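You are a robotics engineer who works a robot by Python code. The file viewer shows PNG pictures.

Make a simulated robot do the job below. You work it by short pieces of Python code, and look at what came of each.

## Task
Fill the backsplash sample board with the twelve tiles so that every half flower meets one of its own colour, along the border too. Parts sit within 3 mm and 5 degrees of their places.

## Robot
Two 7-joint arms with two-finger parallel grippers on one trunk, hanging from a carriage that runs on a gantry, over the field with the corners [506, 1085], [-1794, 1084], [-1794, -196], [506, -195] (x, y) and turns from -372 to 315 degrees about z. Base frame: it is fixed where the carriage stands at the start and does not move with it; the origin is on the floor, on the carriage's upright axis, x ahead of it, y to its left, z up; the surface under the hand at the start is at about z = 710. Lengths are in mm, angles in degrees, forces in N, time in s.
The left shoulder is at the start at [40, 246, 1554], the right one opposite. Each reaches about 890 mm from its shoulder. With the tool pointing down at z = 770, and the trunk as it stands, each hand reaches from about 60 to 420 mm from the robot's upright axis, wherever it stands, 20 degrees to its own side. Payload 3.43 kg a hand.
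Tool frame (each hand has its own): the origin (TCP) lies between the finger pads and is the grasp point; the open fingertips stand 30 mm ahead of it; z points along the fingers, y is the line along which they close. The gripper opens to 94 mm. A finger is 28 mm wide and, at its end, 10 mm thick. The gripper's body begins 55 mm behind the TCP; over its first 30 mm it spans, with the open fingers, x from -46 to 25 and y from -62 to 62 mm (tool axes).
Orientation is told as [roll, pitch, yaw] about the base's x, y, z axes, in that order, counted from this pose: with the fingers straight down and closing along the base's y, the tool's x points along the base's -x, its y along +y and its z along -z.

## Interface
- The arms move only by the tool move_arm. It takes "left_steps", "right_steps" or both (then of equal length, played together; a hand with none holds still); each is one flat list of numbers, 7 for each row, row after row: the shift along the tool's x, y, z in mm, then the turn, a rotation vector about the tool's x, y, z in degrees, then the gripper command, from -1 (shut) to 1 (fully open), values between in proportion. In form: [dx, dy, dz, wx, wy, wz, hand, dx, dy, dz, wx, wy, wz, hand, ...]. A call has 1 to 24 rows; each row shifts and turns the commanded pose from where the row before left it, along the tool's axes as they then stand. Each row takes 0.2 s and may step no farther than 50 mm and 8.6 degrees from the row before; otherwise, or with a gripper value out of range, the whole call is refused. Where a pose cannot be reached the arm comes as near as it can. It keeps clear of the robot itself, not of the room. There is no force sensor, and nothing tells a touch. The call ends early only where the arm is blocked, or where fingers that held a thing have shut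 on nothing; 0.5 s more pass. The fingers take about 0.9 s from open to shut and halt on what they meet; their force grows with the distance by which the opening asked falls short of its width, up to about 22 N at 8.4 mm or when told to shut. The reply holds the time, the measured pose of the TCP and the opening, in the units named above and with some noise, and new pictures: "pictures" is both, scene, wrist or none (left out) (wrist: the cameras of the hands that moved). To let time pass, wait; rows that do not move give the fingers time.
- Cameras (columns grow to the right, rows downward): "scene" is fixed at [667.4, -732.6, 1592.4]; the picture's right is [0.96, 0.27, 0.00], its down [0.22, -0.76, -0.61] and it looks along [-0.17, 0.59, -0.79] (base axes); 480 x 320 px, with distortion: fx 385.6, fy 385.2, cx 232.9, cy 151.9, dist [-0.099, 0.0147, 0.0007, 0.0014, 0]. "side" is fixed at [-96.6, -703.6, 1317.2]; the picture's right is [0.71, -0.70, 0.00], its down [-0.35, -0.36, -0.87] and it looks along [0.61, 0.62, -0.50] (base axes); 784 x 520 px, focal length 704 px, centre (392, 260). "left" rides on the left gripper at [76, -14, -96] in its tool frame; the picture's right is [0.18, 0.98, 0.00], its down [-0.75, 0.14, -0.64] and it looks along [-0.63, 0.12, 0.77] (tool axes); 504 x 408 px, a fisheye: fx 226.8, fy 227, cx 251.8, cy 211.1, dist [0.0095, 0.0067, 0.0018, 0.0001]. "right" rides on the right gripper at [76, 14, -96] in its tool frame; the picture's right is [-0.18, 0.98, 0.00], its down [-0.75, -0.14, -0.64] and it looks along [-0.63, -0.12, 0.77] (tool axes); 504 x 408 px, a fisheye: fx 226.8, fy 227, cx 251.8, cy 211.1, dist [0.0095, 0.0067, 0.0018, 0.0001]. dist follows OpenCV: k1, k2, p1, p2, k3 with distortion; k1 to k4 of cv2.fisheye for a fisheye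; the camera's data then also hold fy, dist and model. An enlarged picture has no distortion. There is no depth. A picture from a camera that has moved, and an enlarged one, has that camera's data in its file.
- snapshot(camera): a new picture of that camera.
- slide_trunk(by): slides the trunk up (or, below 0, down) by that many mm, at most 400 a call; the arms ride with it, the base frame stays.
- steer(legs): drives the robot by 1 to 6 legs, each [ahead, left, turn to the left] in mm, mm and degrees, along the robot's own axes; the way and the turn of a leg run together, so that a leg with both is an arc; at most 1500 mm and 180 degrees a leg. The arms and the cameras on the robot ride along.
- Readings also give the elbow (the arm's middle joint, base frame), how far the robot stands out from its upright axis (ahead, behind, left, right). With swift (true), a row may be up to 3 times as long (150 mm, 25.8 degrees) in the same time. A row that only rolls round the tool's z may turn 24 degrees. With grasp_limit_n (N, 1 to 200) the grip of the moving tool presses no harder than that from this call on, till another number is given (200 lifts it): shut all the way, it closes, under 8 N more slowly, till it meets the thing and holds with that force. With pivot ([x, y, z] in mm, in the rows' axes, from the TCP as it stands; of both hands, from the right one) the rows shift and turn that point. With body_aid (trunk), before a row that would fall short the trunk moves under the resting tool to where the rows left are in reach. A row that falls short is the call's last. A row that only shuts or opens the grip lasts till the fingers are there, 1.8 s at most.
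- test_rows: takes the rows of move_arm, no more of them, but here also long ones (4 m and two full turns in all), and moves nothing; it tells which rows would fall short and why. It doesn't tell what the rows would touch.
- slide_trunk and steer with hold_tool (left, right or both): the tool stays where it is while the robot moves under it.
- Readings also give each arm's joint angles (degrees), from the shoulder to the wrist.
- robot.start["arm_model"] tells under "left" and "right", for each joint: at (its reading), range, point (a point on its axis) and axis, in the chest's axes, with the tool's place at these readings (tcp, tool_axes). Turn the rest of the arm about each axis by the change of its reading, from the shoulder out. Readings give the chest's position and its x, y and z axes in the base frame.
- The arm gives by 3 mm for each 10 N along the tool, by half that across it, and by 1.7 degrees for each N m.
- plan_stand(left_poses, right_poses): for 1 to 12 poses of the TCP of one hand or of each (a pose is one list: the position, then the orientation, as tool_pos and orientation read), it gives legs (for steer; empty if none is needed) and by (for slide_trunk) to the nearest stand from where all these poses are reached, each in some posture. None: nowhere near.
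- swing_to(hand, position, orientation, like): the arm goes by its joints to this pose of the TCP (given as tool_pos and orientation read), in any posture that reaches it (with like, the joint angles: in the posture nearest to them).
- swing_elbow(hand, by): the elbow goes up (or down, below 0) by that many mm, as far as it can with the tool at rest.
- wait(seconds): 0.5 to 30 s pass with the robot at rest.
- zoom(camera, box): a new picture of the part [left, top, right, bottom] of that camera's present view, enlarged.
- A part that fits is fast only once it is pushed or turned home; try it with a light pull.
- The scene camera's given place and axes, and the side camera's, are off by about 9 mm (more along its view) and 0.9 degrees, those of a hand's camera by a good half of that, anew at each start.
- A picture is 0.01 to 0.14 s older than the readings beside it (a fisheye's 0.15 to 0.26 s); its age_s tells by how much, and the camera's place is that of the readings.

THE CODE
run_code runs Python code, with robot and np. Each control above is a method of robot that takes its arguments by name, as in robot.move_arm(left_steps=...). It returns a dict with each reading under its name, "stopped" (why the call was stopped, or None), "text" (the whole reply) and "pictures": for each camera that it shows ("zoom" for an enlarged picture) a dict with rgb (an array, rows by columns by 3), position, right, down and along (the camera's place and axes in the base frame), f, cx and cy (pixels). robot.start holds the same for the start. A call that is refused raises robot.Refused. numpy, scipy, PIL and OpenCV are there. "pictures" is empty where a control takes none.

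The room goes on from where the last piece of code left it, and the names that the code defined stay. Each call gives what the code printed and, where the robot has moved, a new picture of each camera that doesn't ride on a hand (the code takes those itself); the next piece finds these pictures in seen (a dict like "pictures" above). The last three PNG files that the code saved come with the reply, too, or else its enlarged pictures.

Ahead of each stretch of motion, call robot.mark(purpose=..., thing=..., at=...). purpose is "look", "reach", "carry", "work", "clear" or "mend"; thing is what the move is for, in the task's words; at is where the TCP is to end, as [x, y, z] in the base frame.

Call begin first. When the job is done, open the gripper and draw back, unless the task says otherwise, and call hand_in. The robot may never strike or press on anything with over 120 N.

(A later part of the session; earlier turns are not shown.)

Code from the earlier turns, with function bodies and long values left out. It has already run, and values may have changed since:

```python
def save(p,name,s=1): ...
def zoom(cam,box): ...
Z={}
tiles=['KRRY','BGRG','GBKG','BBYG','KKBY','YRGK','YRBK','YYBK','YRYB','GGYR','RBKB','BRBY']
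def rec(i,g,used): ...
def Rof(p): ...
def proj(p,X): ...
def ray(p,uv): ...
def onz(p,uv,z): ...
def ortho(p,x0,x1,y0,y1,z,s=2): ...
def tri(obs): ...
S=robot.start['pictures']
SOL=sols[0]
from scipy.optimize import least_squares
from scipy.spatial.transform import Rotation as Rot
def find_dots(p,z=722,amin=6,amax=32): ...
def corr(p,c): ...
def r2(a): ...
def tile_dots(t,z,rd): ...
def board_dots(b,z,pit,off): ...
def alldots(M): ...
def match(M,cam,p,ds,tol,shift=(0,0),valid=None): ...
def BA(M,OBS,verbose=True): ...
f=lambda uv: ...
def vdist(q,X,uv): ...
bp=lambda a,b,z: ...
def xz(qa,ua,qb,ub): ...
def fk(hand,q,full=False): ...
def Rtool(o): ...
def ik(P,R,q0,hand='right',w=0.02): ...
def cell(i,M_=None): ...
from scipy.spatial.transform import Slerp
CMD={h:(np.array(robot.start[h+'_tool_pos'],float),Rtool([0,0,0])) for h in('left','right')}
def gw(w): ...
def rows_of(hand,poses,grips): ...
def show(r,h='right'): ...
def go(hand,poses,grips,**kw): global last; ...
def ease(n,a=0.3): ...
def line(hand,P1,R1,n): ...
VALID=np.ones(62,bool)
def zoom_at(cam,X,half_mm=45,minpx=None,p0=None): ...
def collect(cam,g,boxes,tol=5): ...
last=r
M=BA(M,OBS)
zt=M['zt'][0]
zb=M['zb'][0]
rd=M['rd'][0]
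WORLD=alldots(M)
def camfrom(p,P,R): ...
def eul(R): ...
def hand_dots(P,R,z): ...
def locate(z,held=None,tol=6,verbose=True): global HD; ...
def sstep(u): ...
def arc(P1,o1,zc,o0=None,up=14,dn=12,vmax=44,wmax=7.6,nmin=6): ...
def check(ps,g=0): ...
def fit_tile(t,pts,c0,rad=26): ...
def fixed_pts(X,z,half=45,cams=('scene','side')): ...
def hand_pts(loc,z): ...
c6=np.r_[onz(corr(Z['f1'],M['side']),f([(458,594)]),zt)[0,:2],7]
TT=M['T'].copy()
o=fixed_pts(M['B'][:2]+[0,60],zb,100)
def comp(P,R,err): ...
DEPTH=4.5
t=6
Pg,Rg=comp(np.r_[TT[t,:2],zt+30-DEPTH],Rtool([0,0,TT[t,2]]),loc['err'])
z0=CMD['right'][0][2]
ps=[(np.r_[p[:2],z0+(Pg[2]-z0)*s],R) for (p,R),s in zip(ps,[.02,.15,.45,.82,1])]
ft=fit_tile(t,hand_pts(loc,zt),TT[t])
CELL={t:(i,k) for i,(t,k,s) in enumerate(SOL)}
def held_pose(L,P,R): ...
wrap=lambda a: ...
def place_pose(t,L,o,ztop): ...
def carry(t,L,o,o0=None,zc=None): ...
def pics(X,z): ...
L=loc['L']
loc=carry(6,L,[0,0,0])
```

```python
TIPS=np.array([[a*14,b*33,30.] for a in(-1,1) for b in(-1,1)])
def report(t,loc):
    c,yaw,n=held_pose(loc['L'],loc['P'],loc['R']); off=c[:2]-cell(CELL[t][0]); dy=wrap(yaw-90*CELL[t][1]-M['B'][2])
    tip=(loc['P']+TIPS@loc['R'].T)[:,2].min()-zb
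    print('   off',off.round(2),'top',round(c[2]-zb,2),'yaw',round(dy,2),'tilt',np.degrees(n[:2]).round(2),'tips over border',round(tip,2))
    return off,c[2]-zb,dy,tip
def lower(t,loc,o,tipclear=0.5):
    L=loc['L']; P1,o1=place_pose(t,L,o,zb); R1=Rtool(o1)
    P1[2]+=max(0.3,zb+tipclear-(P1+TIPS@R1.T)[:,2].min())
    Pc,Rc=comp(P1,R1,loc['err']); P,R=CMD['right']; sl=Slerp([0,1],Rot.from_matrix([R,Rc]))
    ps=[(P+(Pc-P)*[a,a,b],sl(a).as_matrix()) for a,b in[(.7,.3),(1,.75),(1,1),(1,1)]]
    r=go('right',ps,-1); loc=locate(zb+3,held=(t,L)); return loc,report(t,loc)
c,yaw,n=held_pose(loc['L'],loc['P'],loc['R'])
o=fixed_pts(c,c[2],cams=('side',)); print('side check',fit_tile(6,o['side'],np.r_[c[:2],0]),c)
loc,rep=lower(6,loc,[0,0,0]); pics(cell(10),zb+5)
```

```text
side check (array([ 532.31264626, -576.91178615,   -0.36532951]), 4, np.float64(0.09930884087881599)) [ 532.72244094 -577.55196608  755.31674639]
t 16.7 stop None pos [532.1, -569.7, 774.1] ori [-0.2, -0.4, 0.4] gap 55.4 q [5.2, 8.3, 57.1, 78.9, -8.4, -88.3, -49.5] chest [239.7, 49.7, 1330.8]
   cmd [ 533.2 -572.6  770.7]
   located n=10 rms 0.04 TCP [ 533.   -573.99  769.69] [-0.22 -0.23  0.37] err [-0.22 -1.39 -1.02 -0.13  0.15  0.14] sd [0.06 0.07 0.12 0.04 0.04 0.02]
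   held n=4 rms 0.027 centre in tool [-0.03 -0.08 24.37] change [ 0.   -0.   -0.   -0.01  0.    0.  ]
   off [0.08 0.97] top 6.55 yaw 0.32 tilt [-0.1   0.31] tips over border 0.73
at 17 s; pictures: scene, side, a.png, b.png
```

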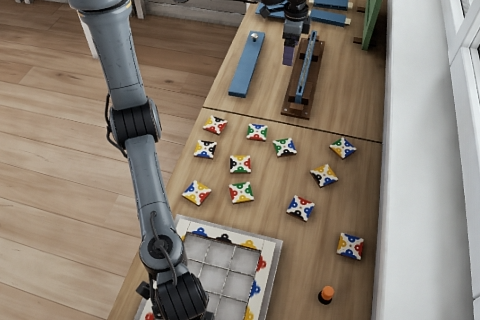

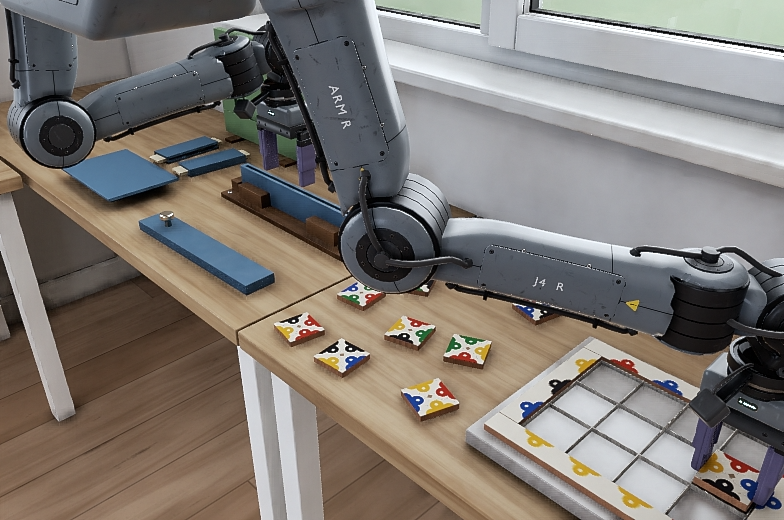

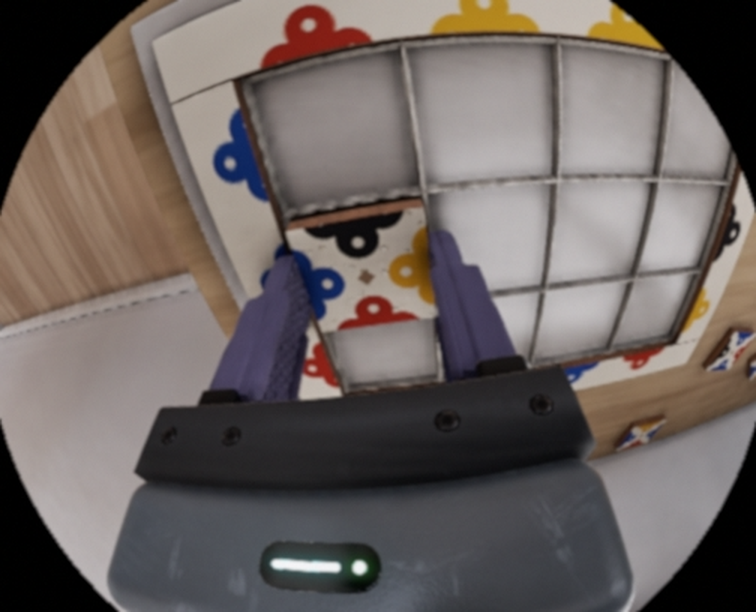

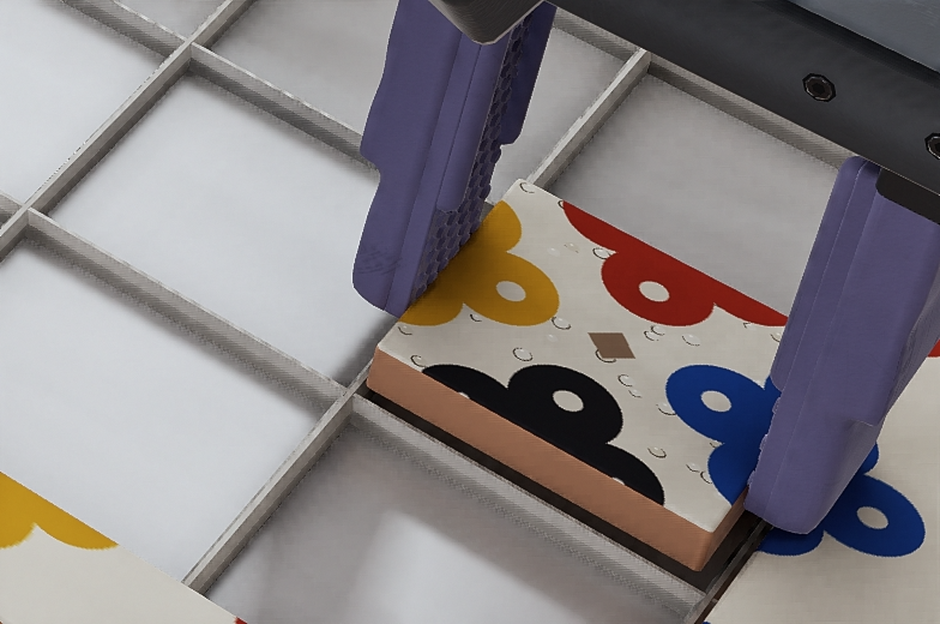

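```python
def side_check(t,loc):
    c,yaw,n=held_pose(loc['L'],loc['P'],loc['R'])
    o=fixed_pts(c,c[2]); out={}
    for cam in o:
        ft=fit_tile(t,o[cam],np.r_[c[:2],yaw])
        if ft: out[cam]=ft[0][:2]-cell(CELL[t][0]); print('   ',cam,'off',out[cam].round(2),'n',ft[1])
    return out
side_check(6,loc)
save(np.zeros((8,8,3),np.uint8),'a.png')
```

```text
side off [-0.76  0.84] n 4
at 17 s; pictures: a.png
```

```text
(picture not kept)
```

```python
PLACED={}
def release(t,loc):
    robot.mark(purpose='clear',thing='tile',at=[float(v) for v in CMD['right'][0]])
    r=go('right',[CMD['right']]*2,gw(70))
    i,k=CELL[t]; W=tile_dots(np.r_[cell(i),90*k+M['B'][2]],zb,rd)
    l2=locate(zb,held=(t,(W-loc['P'])@loc['R'])); rep=report(t,l2)
    c,yaw,n=held_pose(l2['L'],l2['P'],l2['R'])
    ft=fit_tile(t,hand_pts(l2,zb),np.r_[cell(i),90*k]); print('   flat fit',(ft[0]-np.r_[cell(i),90*k+M['B'][2]]).round(2),ft[1],round(ft[2],2))
    PLACED[t]=ft[0]; WORLD[4*t:4*t+4]=tile_dots(ft[0],zb,rd)
    ok=abs(rep[1])<1 and np.degrees(np.linalg.norm(n[:2]))<1.2
    VALID[4*t:4*t+4]=ok
    return l2,ok
loc,ok=release(6,loc); print(ok); side_check(6,loc); pics(cell(10),zb+5)
```

```text
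t 17.7 stop None pos [532.1, -569.9, 774.2] ori [-0.3, -0.4, 0.4] gap 70.1 q [5.2, 8.3, 57.1, 78.9, -8.4, -88.3, -49.5] chest [239.7, 49.6, 1330.8]
   cmd [ 533.2 -572.6  770.7]
   located n=10 rms 0.03 TCP [ 532.54 -574.35  769.55] [-0.24 -0.24  0.35] err [-0.69 -1.75 -1.17 -0.15  0.15  0.12] sd [0.06 0.07 0.12 0.04 0.04 0.02]
   held n=4 rms 0.025 centre in tool [-0.08 -0.26 30.76] change [-0.17  0.76 -0.16  0.01 -0.03  0.3 ]
   off [-0.3  0.4] top 0.01 yaw -0.32 tilt [-0.03  0.03] tips over border 0.58
   flat fit [-0.41  0.33 -0.33] 9 0.09
True
    side off [-0.46  0.34] n 4
at 18 s; pictures: scene, side, a.png, b.png
```

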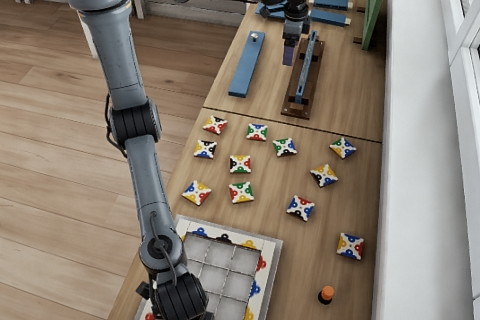

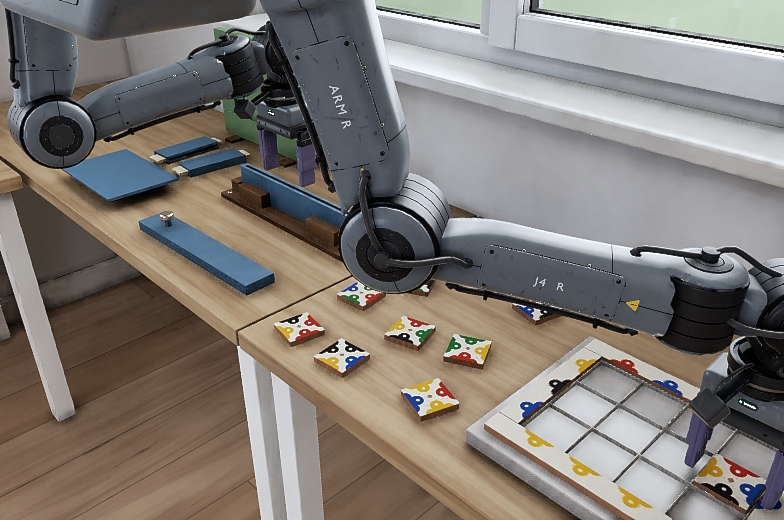

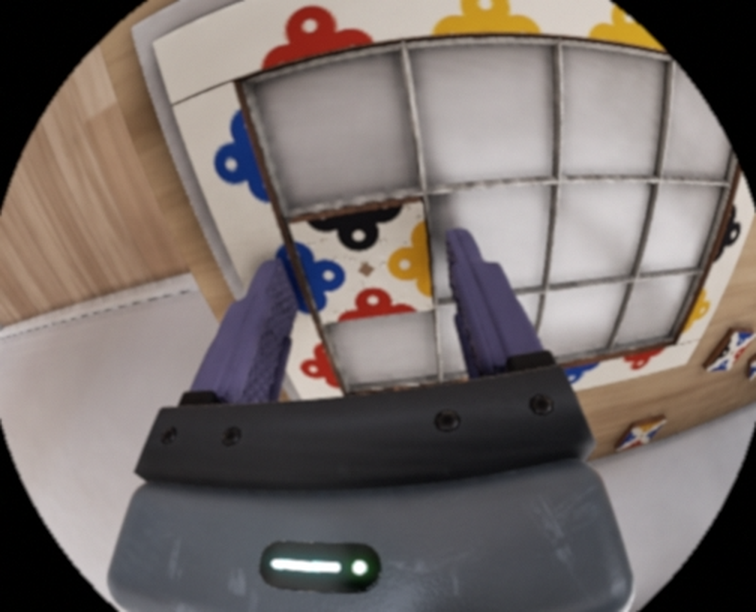

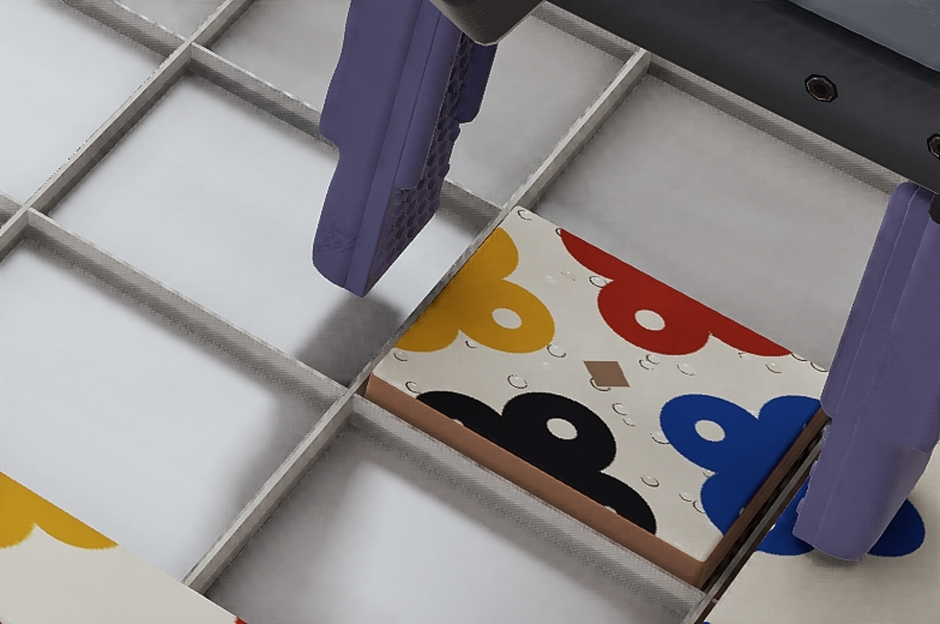

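```python
qs0=corr(S['scene'],M['scene']); qd0=corr(S['side'],M['side'])
def dist_ray(q,uv,X): return np.linalg.norm(np.cross(X-q['position'],ray(q,[uv])[0]))
W1=np.array([581,-269.3,833.3+190]); W2=np.array([651.5,-122,756.7+190])
print([dist_ray(qs0,uv,W1).round() for uv in[(279,128),(277,140),(270,120)]],[dist_ray(qs0,uv,W2).round() for uv in[(318,122),(316,132)]])
print([dist_ray(qd0,uv,W1).round() for uv in[(585,140),(570,115),(535,109),(578,165)]])
print(onz(qs0,[(279,130)],W1[2]),onz(qs0,[(318,122)],W2[2]))
Z['w2']=zoom('scene',[345,190,425,243]); save(Z['w2'],'a.png',2)
Z['w1']=zoom('side',[620,110,760,203]); save(Z['w1'],'b.png',1.2)
print('lifter top',tri([(qs0,(327.5,290.5)),(qd0,(702,317))]))
```

```text
[np.float64(46.0), np.float64(37.0), np.float64(44.0)] [np.float64(38.0), np.float64(45.0)]
[np.float64(44.0), np.float64(43.0), np.float64(44.0), np.float64(43.0)]
[[ 616.45218803 -235.75736089 1023.3       ]] [[ 689.37570062 -122.53979699  946.7       ]]
lifter top (array([ 785.5829666 , -422.50583955,  754.91457491]), [np.float64(0.0015841064975754137), np.float64(0.0015841064976636742)])
at 18 s; pictures: a.png, b.png
```

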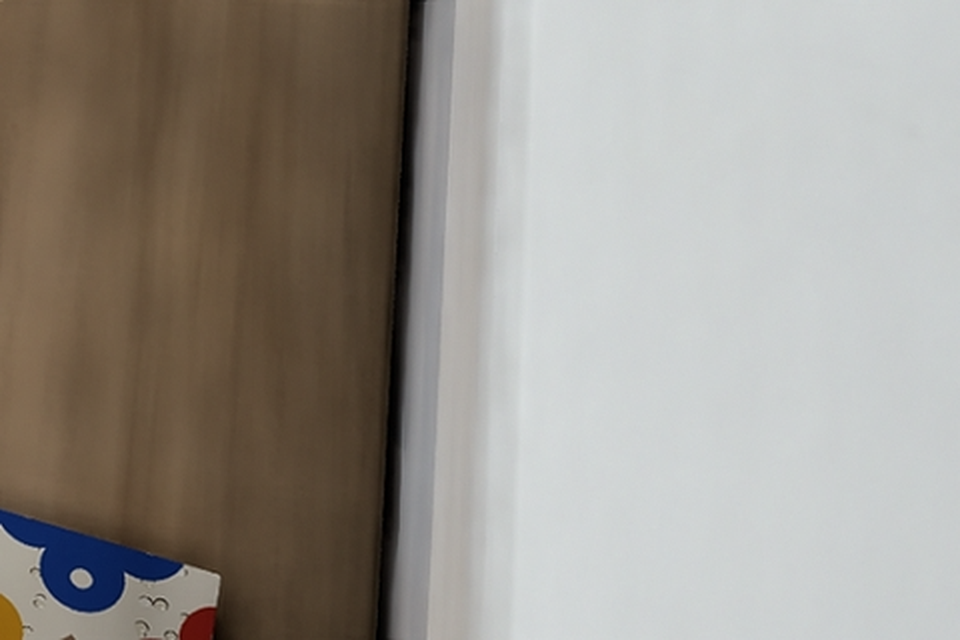

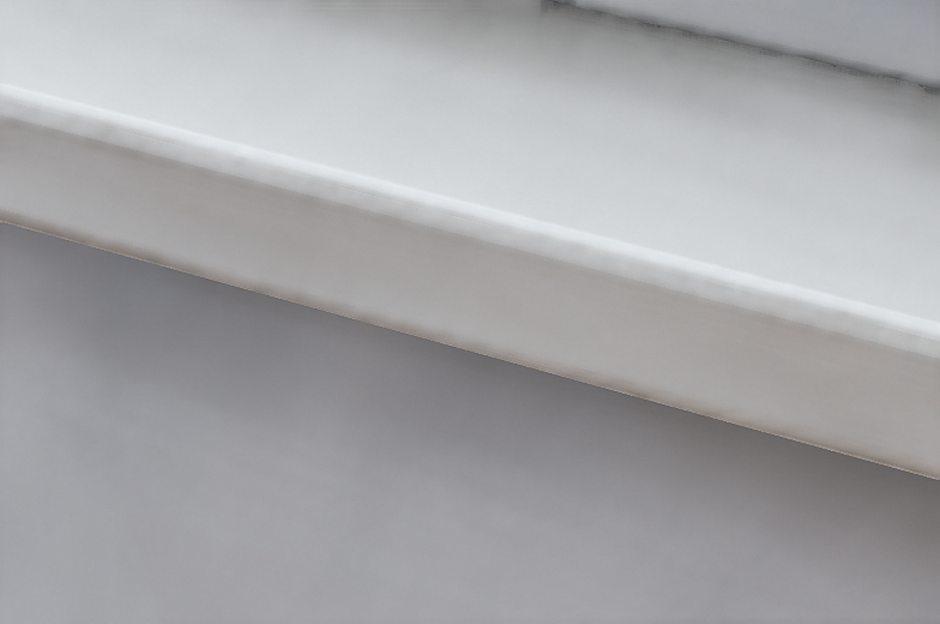

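```python
sill=xz(corr(Z['w1'],M['side']),np.array([[470,350]])/1.2,corr(Z['w2'],M['scene']),np.array([[441,320]])/2); print('sill',sill)
DEPTH=4.2
def grasp_pose(t,o,depth=None):
    o=np.array(o,float); o[2]+=(TT[t,2]-o[2]+45)%90-45; R=Rtool(o); tl=np.radians(-o[1])
    e=np.array([np.cos(np.radians(o[2])),np.sin(np.radians(o[2]))])
    tip=np.r_[TT[t,:2]+e*15*tl,zt-(depth or DEPTH)+14*abs(np.sin(tl))]
    return tip-30*R[:,2],o
def bow(ps,v):
    A=ps[0][0][:2];B_=ps[-1][0][:2]; d=B_-A
    return [(p+np.r_[v,0]*np.sin(np.pi*np.clip((p[:2]-A)@d/(d@d),0,1)),R) for p,R in ps]
def refresh(t):
    o=fixed_pts(TT[t],zt); ft=fit_tile(t,o['scene']+o['side'],TT[t])
    print('   tile',t,'seen',None if ft is None else ((ft[0]-TT[t]).round(2),ft[1]))
    return ft
def reach(t,o,depth=None,o0=None,bw=None):
    refresh(t)
    Pg,o1=grasp_pose(t,o,depth)
    ps=arc(Pg+[0,0,15],o1,zb+68,o0=o0,up=16)
    if bw is not None: ps=bow(ps,np.array(bw))
    ps=ps+[ps[-1]]*min(2,24-len(ps))
    if not check(ps): return None
    robot.mark(purpose='reach',thing='tile',at=[float(v) for v in Pg])
    r=go('right',ps,gw(70)); VALID[4*t:4*t+4]=True
    loc=locate(zt+5); ft=fit_tile(t,hand_pts(loc,zt),TT[t])
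    print('   under the hand',None if ft is None else ((ft[0]-TT[t]).round(2),ft[1],round(ft[2],2)))
    loc['ok']=ft is not None and ft[1]>=4 and ft[2]<.5 and np.abs(ft[0]-TT[t]).max()<1 and not r['stopped']
    return loc
assert sill[0]>836
loc=reach(11,[0,-15,-4],7.5,bw=[-15,20])
save(robot.snapshot(camera='right')['pictures']['right'],'a.png',1.5)
Z['w2']=zoom('scene',[300,130,450,280]); save(Z['w2'],'b.png',2)
```

```text
sill [839.68344813 948.75262949]
   tile 11 seen (array([0.07, 0.06, 0.03]), 4)
   rows 17 every row is in reach
t 21.2 stop None pos [825.4, -283.2, 757.6] ori [0.0, -15.0, -3.3] gap 70.1 q [21.6, -0.2, 13.4, 60.1, 6.6, -66.2, -16.0] chest [239.6, 49.7, 1330.8]
   cmd [ 826.8 -284.7  755.8]
   located n=9 rms 0.10 TCP [ 829.85 -285.43  754.58] [ -0.08 -14.85  -3.44] err [ 3.07 -0.75 -1.19 -0.06  0.16  0.11] sd [0.26 0.19 0.36 0.26 0.26 0.16]
   under the hand (array([ 0.  , -0.  , -0.03]), 9, np.float64(0.1))
at 21 s; pictures: scene, side, a.png, b.png
```

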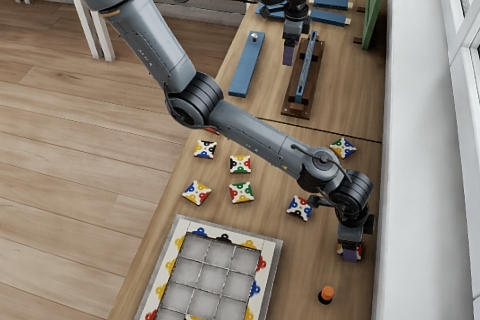

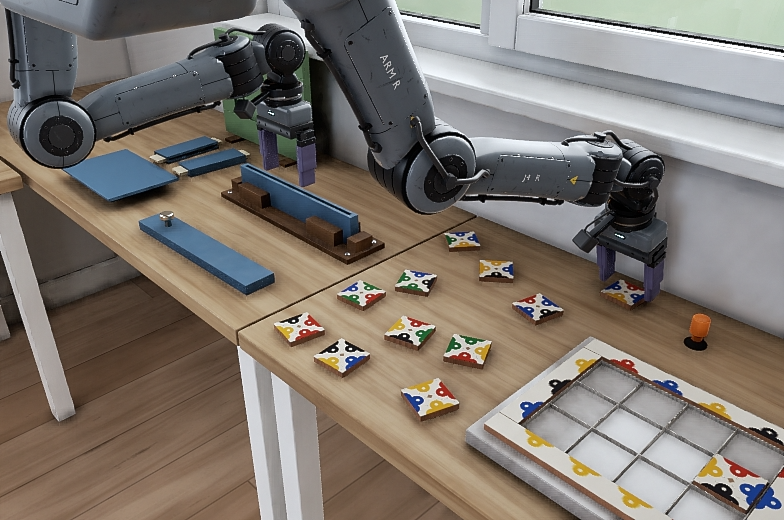

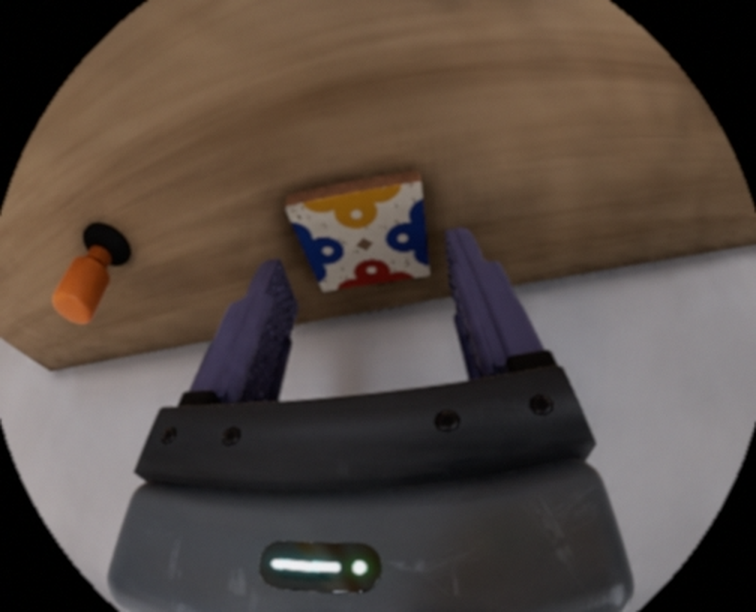

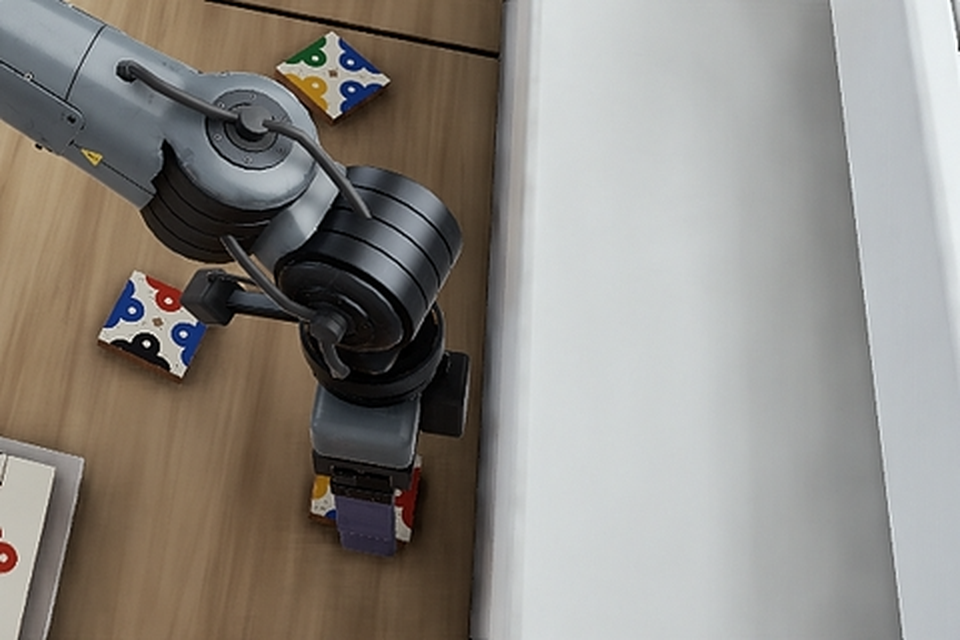

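```python
def grip(t,loc,o,depth=None):
    Pg,o1=grasp_pose(t,o,depth); Pc,Rc=comp(Pg,Rtool(o1),loc['err']); P,R=CMD['right']; sl=Slerp([0,1],Rot.from_matrix([R,Rc]))
    ps=[(P+(Pc-P)*[a,a,b],sl(a).as_matrix()) for a,b in[(.6,.3),(1,.8),(1,1),(1,1)]]
    r=go('right',ps,[gw(70)]*3+[-1]); VALID[4*t:4*t+4]=False
    L=(WORLD[4*t:4*t+4]-Pg)@Rtool(o1)
    l2=locate(zt,held=(t,L)); l2['ok']=53<r['right_finger_gap']<58 and l2['hn']>=3 and np.abs(l2['hx']).max()<3 and not r['stopped']; l2['o']=o1
    return l2
loc=grip(11,loc,[0,-15,-4],7.5); print(loc['ok'])
if loc['ok']:
    L=loc['L']; l2=carry(11,L,[0,-15,90])
    if l2: loc=l2; report(11,loc); side_check(11,loc)
pics(cell(7),zb+10)
```

```text
t 23.4 stop None pos [822.0, -281.4, 745.1] ori [0.0, -14.9, -3.8] gap 55.1 q [21.7, -0.3, 13.7, 57.9, 6.4, -64.0, -15.7] chest [239.7, 49.6, 1330.8]
   cmd [ 823.7 -283.9  742. ]
numpy/_core/fromnumeric.py:3860: RuntimeWarning: Mean of empty slice.
  return _methods._mean(a, axis=axis, dtype=dtype,
numpy/_core/_methods.py:144: RuntimeWarning: invalid value encountered in scalar divide
  ret = ret.dtype.type(ret / rcount)
   located n=0 rms nan TCP [ 823.72 -283.92  741.96] [  0.08 -15.15  -3.71] err [0. 0. 0. 0. 0. 0.] sd [3.  3.  3.  0.4 0.4 0.4]
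   held n=3 rms 0.001 centre in tool [ 1.36 -0.13 25.42] change [-1.43 -0.13  0.18  0.12 -0.4  -0.05]
True
   rows 20 every row is in reach
t 27.7 stop None pos [531.9, -518.0, 784.8] ori [0.0, -15.1, 89.6] gap 55.1 q [17.4, 7.0, 78.4, 73.0, -54.9, -104.5, -110.0] chest [239.7, 49.8, 1330.8]
   cmd [ 533.  -520.   781.7]
   located n=17 rms 0.04 TCP [ 530.81 -521.75  779.98] [ -0.08 -14.94  89.63] err [-2.2  -1.75 -1.7  -0.06 -0.08 -0.27] sd [0.06 0.04 0.04 0.04 0.04 0.02]
   held n=4 rms 0.030 centre in tool [ 1.61 -0.04 25.03] change [ 0.24  0.09 -0.39 -0.12  0.16  0.08]
   tile over pocket: off [-2.24 -2.11] top above border 16.61 yaw -0.32 tilt [-0.08 -0.18] read-loc [1.1 3.8 4.8]
   off [-2.24 -2.11] top 16.61 yaw -0.32 tilt [-0.08 -0.18] tips over border 8.57
at 28 s; pictures: scene, side, a.png, b.png
```

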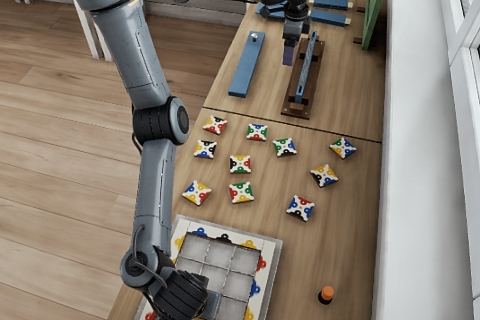

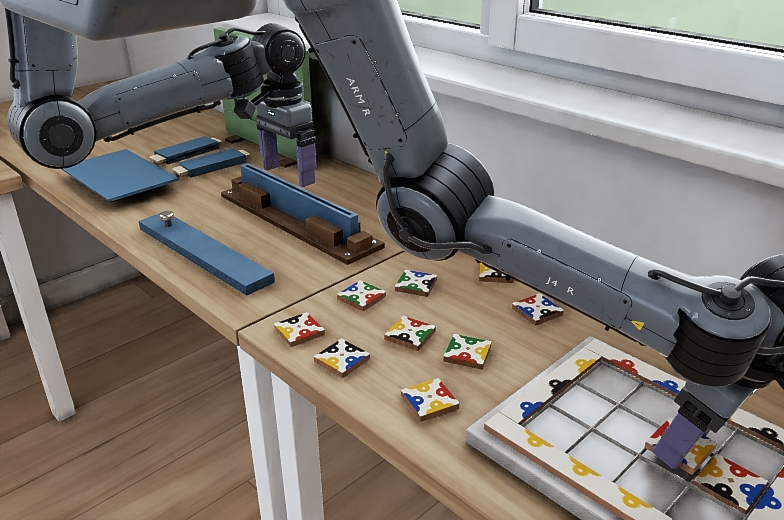

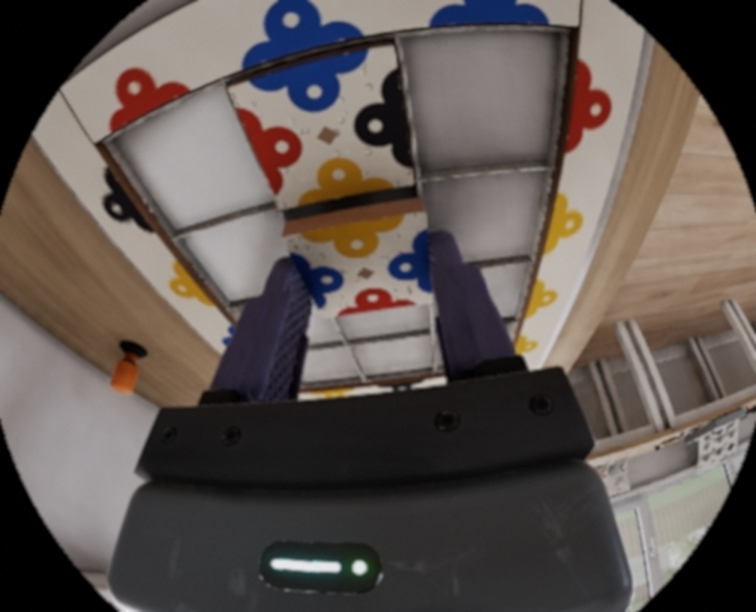

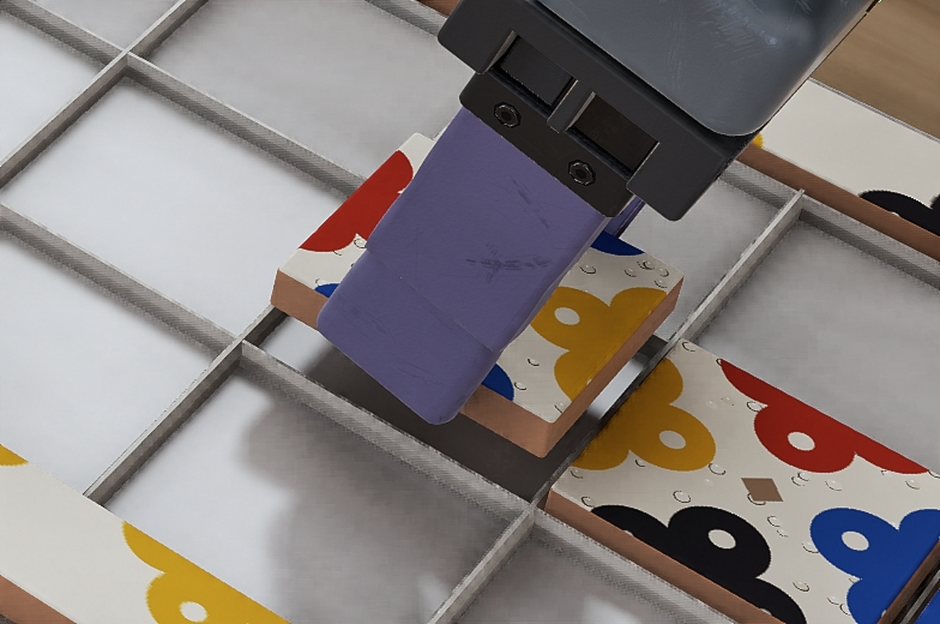

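```python
loc['err'][:2]*=0.88
loc,rep=lower(11,loc,[0,-15,90],tipclear=-4.0)
if np.abs(rep[0]).max()<1.2 and abs(rep[2])<1:
    loc,ok=release(11,loc); print(ok)
pics(cell(7),zb+5)
```

```text
t 28.8 stop None pos [532.1, -514.6, 773.2] ori [0.0, -15.2, 90.1] gap 55.1 q [15.9, 7.7, 76.4, 70.8, -54.6, -101.7, -109.2] chest [239.7, 49.7, 1330.8]
   cmd [ 535.  -518.1  769.1]
   located n=16 rms 0.04 TCP [ 532.94 -518.81  768.29] [ -0.11 -14.96  90.12] err [-2.1  -0.68 -0.78 -0.09 -0.18 -0.11] sd [0.05 0.04 0.05 0.06 0.03 0.02]
   held n=4 rms 0.029 centre in tool [ 1.62 -0.04 25.01] change [ 0.01 -0.   -0.02 -0.02  0.01 -0.02]
   off [-0.13  0.83] top 4.94 yaw 0.18 tilt [-0.08 -0.19] tips over border -3.14
t 29.8 stop None pos [532.0, -514.5, 773.1] ori [0.0, -15.2, 90.1] gap 70.1 q [15.9, 7.7, 76.4, 70.8, -54.6, -101.7, -109.2] chest [239.7, 49.6, 1330.8]
   cmd [ 535.  -518.1  769.1]
   located n=16 rms 0.04 TCP [ 532.86 -518.63  767.96] [ -0.11 -14.95  90.11] err [-2.18 -0.5  -1.11 -0.1  -0.18 -0.12] sd [0.05 0.04 0.04 0.05 0.03 0.02]
   held n=4 rms 0.025 centre in tool [ 3.63 -0.51 29.17] change [-0.06 -0.35 -0.4   0.06 -0.06  0.2 ]
   off [0.26 0.13] top 0.07 yaw -0.22 tilt [-0.   -0.05] tips over border -3.47
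   flat fit [ 0.33  0.07 -0.23] 9 0.1
True
at 30 s; pictures: scene, side, a.png, b.png
```

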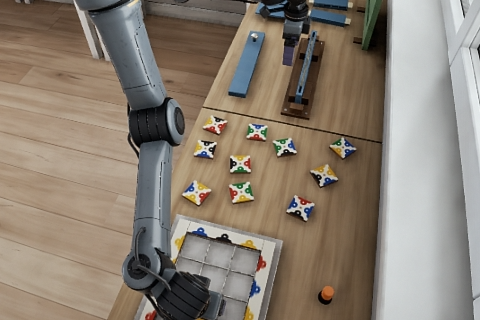

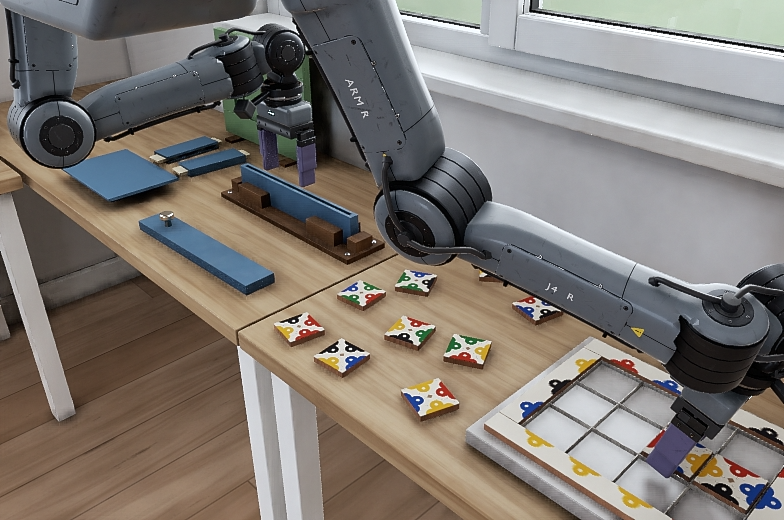

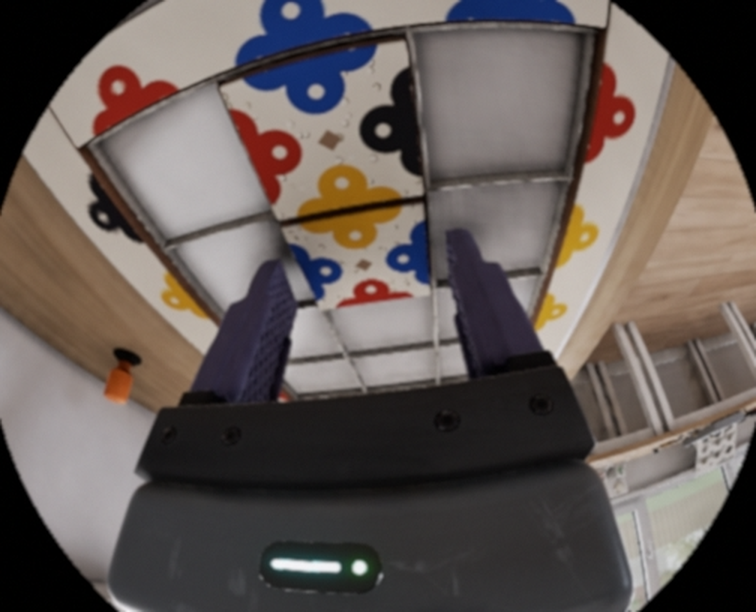

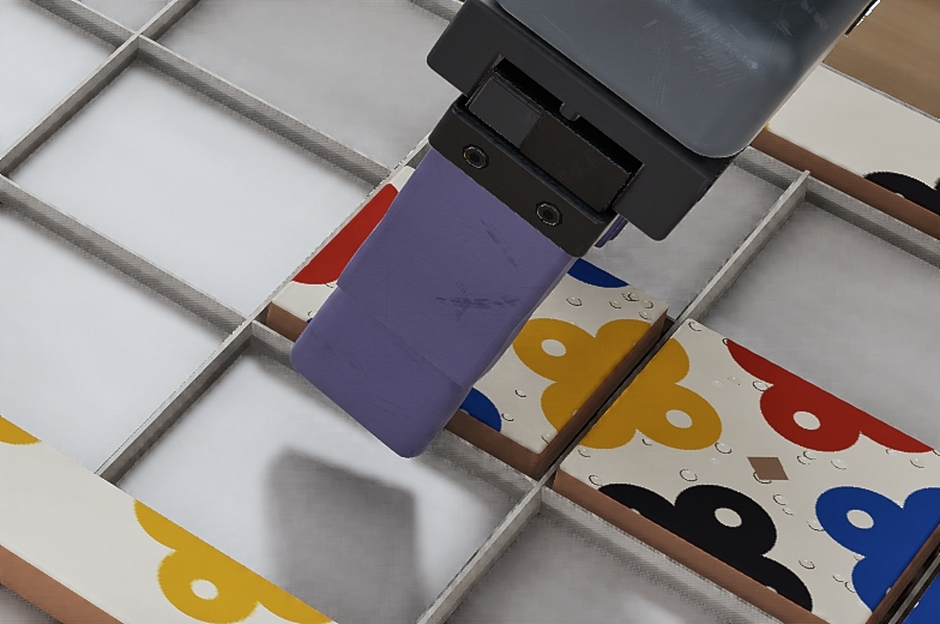

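```python
import warnings; warnings.filterwarnings('ignore')
def free_sides(t,yaw):
    r_,c_=divmod(CELL[t][0],3); occ={divmod(CELL[u][0],3) for u in PLACED}
    nb=[(r_-1,c_),(r_+1,c_)] if abs(np.cos(np.radians(yaw)))>.7 else [(r_,c_-1),(r_,c_+1)]
    return all(0<=a<4 and 0<=b<3 and (a,b) not in occ for a,b in nb)
def finish(t,op):
    global loc
    loc['err'][:2]*=0.85
    loc,rep=lower(t,loc,op,tipclear=-4.2 if free_sides(t,op[2]) else 0.3)
    if not(np.abs(rep[0]).max()<1.25 and abs(rep[2])<1 and loc['hn']>=3): print('NOT CENTRED'); return False
    loc,ok=release(t,loc); print('SEATED' if ok else 'NOT SEATED'); return ok
def cycle(t,og,op,depth=None,bw=None):
    global loc
    print('== tile',t)
    l=reach(t,og,depth,bw=bw)
    if l is None: return False
    loc=l
    if not loc['ok']: print('TILE NOT AS EXPECTED'); return False
    loc=grip(t,loc,og,depth)
    if not loc['ok']: print('GRIP?'); return False
    l=carry(t,loc['L'],op)
    if l is None: return False
    loc=l
    if loc['hn']<3 or np.abs(loc['hx']).max()>1.5 or loc['n']<6 or last['stopped']: print('CHECK CARRY'); return False
    return finish(t,op)
ok=cycle(7,[0,0,129],[0,0,0]); pics(CMD['right'][0],zb)
```

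```text
== tile 7
   tile 7 seen (array([0.06, 0.09, 0.01]), 4)
   rows 18 every row is in reach
t 33.5 stop None pos [739.0, -91.4, 760.0] ori [0.2, 0.2, 128.8] gap 70.1 q [20.6, 3.0, -13.9, 64.0, -48.9, -80.2, -68.4] chest [239.7, 49.7, 1330.8]
   cmd [740.9 -93.9 756.5]
   located n=27 rms 0.06 TCP [740.88 -92.18 755.3 ] [  0.11   0.28 128.67] err [ 0.02  1.74 -1.17 -0.28 -0.09 -0.14] sd [0.04 0.05 0.08 0.03 0.02 0.01]
   under the hand (array([-0.02, -0.  ,  0.01]), 9, np.float64(0.09))
t 35.7 stop None pos [738.9, -93.1, 747.3] ori [0.0, -0.3, 129.0] gap 55.2 q [21.4, 3.9, -15.8, 61.2, -47.1, -76.9, -69.2] chest [239.7, 49.6, 1330.8]
   cmd [740.8 -95.7 742.6]
   located n=17 rms 0.04 TCP [740.95 -94.35 741.  ] [ -0.03  -0.16 128.96] err [ 0.11  1.32 -1.64 -0.14 -0.01  0.01] sd [0.06 0.07 0.07 0.03 0.02 0.02]
   held n=4 rms 0.024 centre in tool [-0.31 -0.08 25.21] change [-0.31 -0.08 -0.59 -0.05  0.11  0.11]
   rows 24 every row is in reach
t 40.9 stop None pos [591.0, -512.8, 785.8] ori [0.2, 0.0, 0.4] gap 55.2 q [6.4, 6.8, 49.0, 81.2, -21.0, -90.8, -28.7] chest [239.7, 49.7, 1330.8]
   cmd [ 593.2 -514.8  782. ]
   located n=28 rms 0.07 TCP [ 592.84 -516.46  781.25] [0.17 0.21 0.29] err [-0.39 -1.69 -0.73  0.17  0.21  0.28] sd [0.05 0.05 0.05 0.02 0.05 0.01]
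   held n=4 rms 0.027 centre in tool [-0.4  -0.08 25.28] change [-0.09 -0.01  0.07  0.01  0.02  0.01]
   tile over pocket: off [-0.39 -1.61] top above border 17.2 yaw 0.27 tilt [ 0.34 -0.22] read-loc [-1.8  3.7  4.5]
t 42.0 stop None pos [593.2, -511.0, 768.9] ori [-0.2, -0.2, 0.1] gap 55.2 q [5.8, 7.6, 47.5, 78.5, -20.1, -87.7, -27.9] chest [239.7, 49.9, 1330.9]
   cmd [ 593.5 -513.3  765.3]
   located n=26 rms 0.05 TCP [ 593.9  -515.17  764.29] [-0.26  0.04  0.03] err [ 0.42 -1.83 -1.01 -0.09  0.25  0.28] sd [0.03 0.04 0.05 0.02 0.04 0.01]
   held n=4 rms 0.023 centre in tool [-0.4  -0.07 25.27] change [ 0.    0.01 -0.   -0.02 -0.03 -0.  ]
   off [ 0.73 -0.51] top 0.24 yaw 0.01 tilt [0.14 0.2 ] tips over border -4.65
t 43.0 stop None pos [593.2, -511.1, 768.9] ori [-0.2, -0.2, 0.1] gap 70.4 q [5.8, 7.6, 47.5, 78.5, -20.1, -87.6, -27.8] chest [239.7, 49.6, 1330.8]
   cmd [ 593.5 -513.3  765.3]
   located n=26 rms 0.05 TCP [ 594.05 -515.36  764.29] [-0.15  0.01  0.03] err [ 0.58 -2.03 -1.01  0.03  0.22  0.28] sd [0.03 0.04 0.05 0.02 0.04 0.01]
   held n=4 rms 0.020 centre in tool [-0.15  0.08 25.41] change [-0.48 -0.36 -0.11  0.17  0.02  0.04]
   off [ 0.65 -0.51] top 0.11 yaw -0.05 tilt [-0.01  0.05] tips over border -4.57
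   flat fit [ 0.6  -0.6  -0.05] 9 0.1
SEATED
at 43 s; pictures: scene, side, a.png, b.png
```

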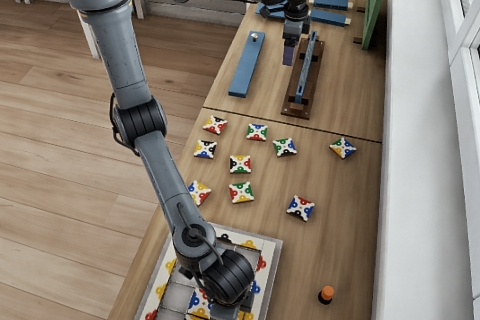

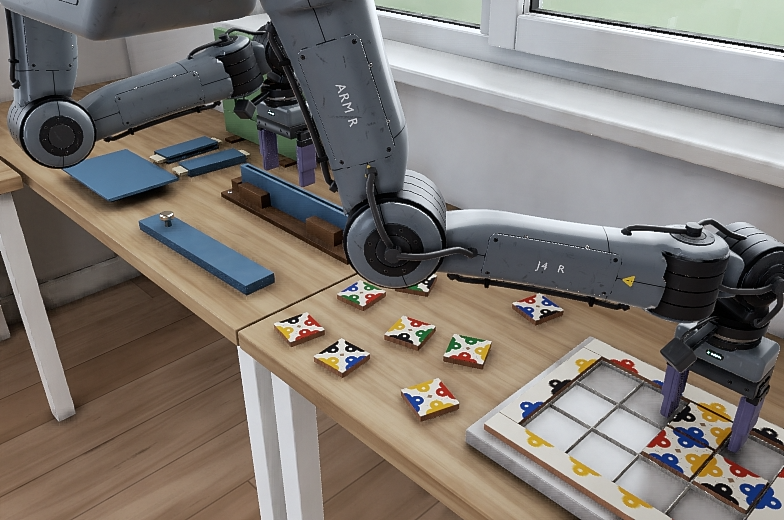

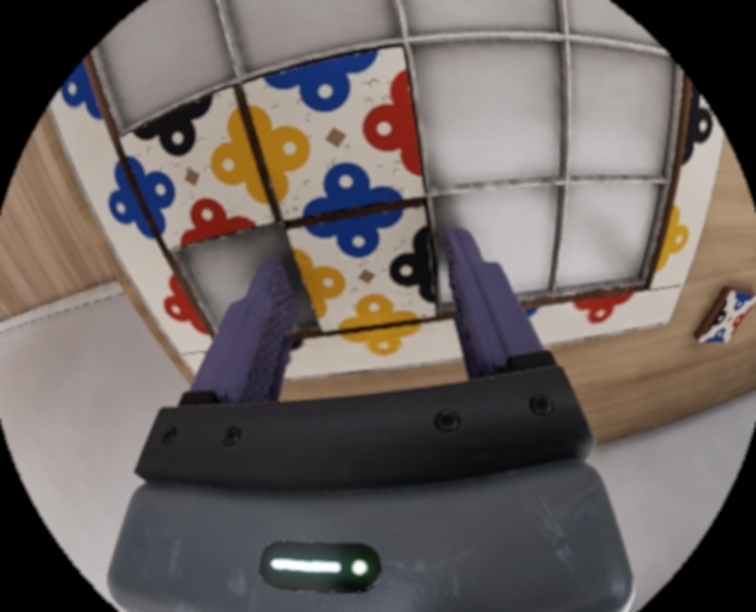

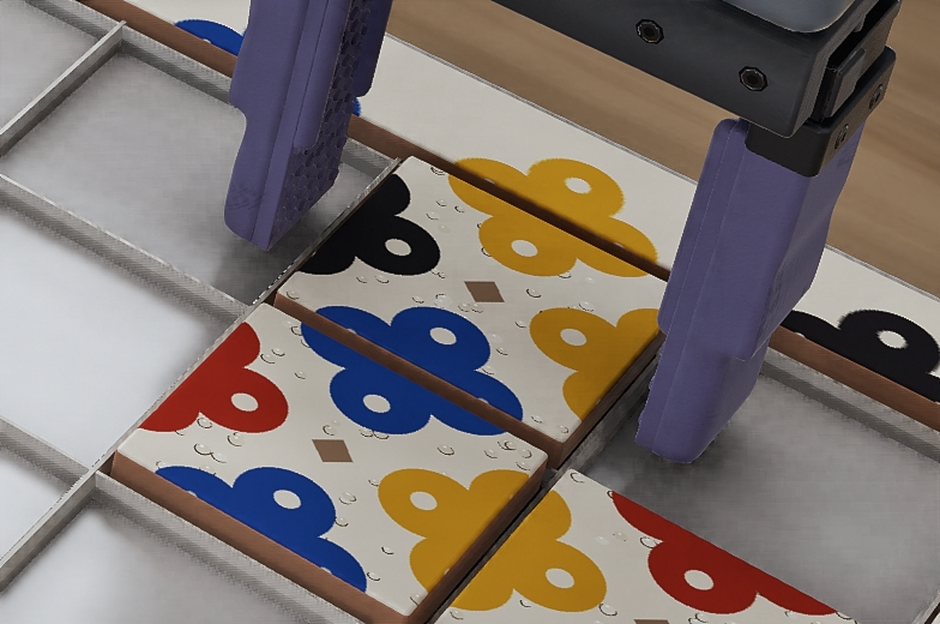

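```python
Pg,o1=grasp_pose(3,[0,-6,52],5.8); ps=arc(Pg+[0,0,15],o1,zb+68,up=16); d=np.array([p for p,_ in ps])-CMD['right'][0]; print(d[:3].round(1),len(ps))
assert np.linalg.norm(d[0,:2])<2 and d[0,2]>4
ok=cycle(3,[0,-6,52],[0,-6,0],5.8); pics(CMD['right'][0],zb)
```

```text
[[ 0.   0.   7.1]
 [ 0.6  1.8 25.8]
 [ 9.9 28.  40.5]] 18
== tile 3
   tile 3 seen (array([-0.12, -0.11, -0.02]), 4)
   rows 20 every row is in reach
t 47.2 stop None pos [776.8, 18.3, 758.3] ori [0.0, -5.9, 51.9] gap 70.4 q [25.2, -7.7, -19.7, 53.7, -17.4, -74.2, -13.8] chest [239.7, 49.6, 1330.8]
   cmd [780.3  15.8 756.2]
   located n=9 rms 0.09 TCP [781.52  17.83 755.39] [-0.02 -5.84 51.86] err [ 1.18  2.01 -0.78 -0.14  0.09  0.19] sd [0.23 0.22 0.4  0.3  0.3  0.16]
   under the hand (array([ 0.  ,  0.  , -0.03]), 9, np.float64(0.1))
t 49.4 stop None pos [776.8, 15.4, 745.1] ori [0.0, -5.9, 51.5] gap 55.2 q [26.0, -7.7, -20.2, 50.4, -16.6, -71.4, -14.0] chest [239.7, 49.6, 1330.8]
   cmd [779.1  13.8 741.9]
   located n=0 rms nan TCP [779.15  13.8  741.94] [ 0.02 -6.16 51.49] err [0. 0. 0. 0. 0. 0.] sd [3.  3.  3.  0.4 0.4 0.4]
   held n=4 rms 0.025 centre in tool [ 1.08 -0.08 24.71] change [-0.03 -0.08 -0.81  0.08 -0.32 -0.1 ]
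   rows 22 every row is in reach
t 54.4 stop None pos [468.6, -512.5, 783.5] ori [0.3, -6.0, 0.1] gap 55.2 q [2.9, -7.6, 66.5, 97.7, 4.8, -89.8, -71.6] chest [239.5, 49.2, 1331.1]
   cmd [ 471.2 -514.6  781.5]
   located n=23 rms 0.11 TCP [ 469.83 -517.55  779.28] [ 0.34 -5.88  0.09] err [-1.42 -3.   -2.18  0.33  0.12  0.31] sd [0.05 0.05 0.05 0.03 0.04 0.02]
   held n=4 rms 0.028 centre in tool [ 0.99 -0.07 24.72] change [-0.09  0.01  0.01 -0.04  0.03  0.04]
   tile over pocket: off [-1.38 -2.84] top above border 15.82 yaw 0.27 tilt [-0.18 -0.28] read-loc [-1.2  5.1  4.2]
t 55.3 stop None pos [471.3, -509.4, 770.4] ori [-0.2, -6.1, -0.2] gap 55.2 q [2.8, -8.1, 66.3, 96.1, 4.9, -87.1, -71.1] chest [239.5, 49.1, 1331.1]
   cmd [ 472.4 -512.   768. ]
   located n=21 rms 0.08 TCP [ 471.09 -515.08  768.92] [-0.18 -6.03 -0.34] err [-1.27 -3.07  0.87  0.16  0.09  0.1 ] sd [0.04 0.04 0.05 0.02 0.04 0.01]
   held n=4 rms 0.023 centre in tool [ 0.98 -0.07 24.73] change [-0.01 -0.    0.01 -0.01  0.   -0.  ]
   off [-0.04 -0.6 ] top 5.45 yaw -0.2 tilt [-0.32  0.22] tips over border -1.26
t 56.3 stop None pos [471.3, -509.4, 770.4] ori [-0.2, -6.1, -0.2] gap 69.8 q [2.7, -8.1, 66.3, 96.1, 4.9, -87.1, -71.1] chest [239.5, 49.1, 1331.1]
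   cmd [ 472.4 -512.   768. ]
   located n=19 rms 0.07 TCP [ 471.81 -513.76  765.89] [-0.17 -6.   -0.29] err [-0.55 -1.75 -2.15  0.16  0.12  0.16] sd [0.04 0.04 0.05 0.02 0.04 0.01]
   held n=4 rms 0.022 centre in tool [ 1.23 -0.21 27.11] change [-0.29 -0.75 -3.05  0.05 -0.04  0.16]
   off [0.67 0.58] top 0.04 yaw -0.11 tilt [-0.02  0.03] tips over border -4.28
   flat fit [ 0.58  0.51 -0.12] 9 0.09
SEATED
at 56 s; pictures: scene, side, a.png, b.png
```

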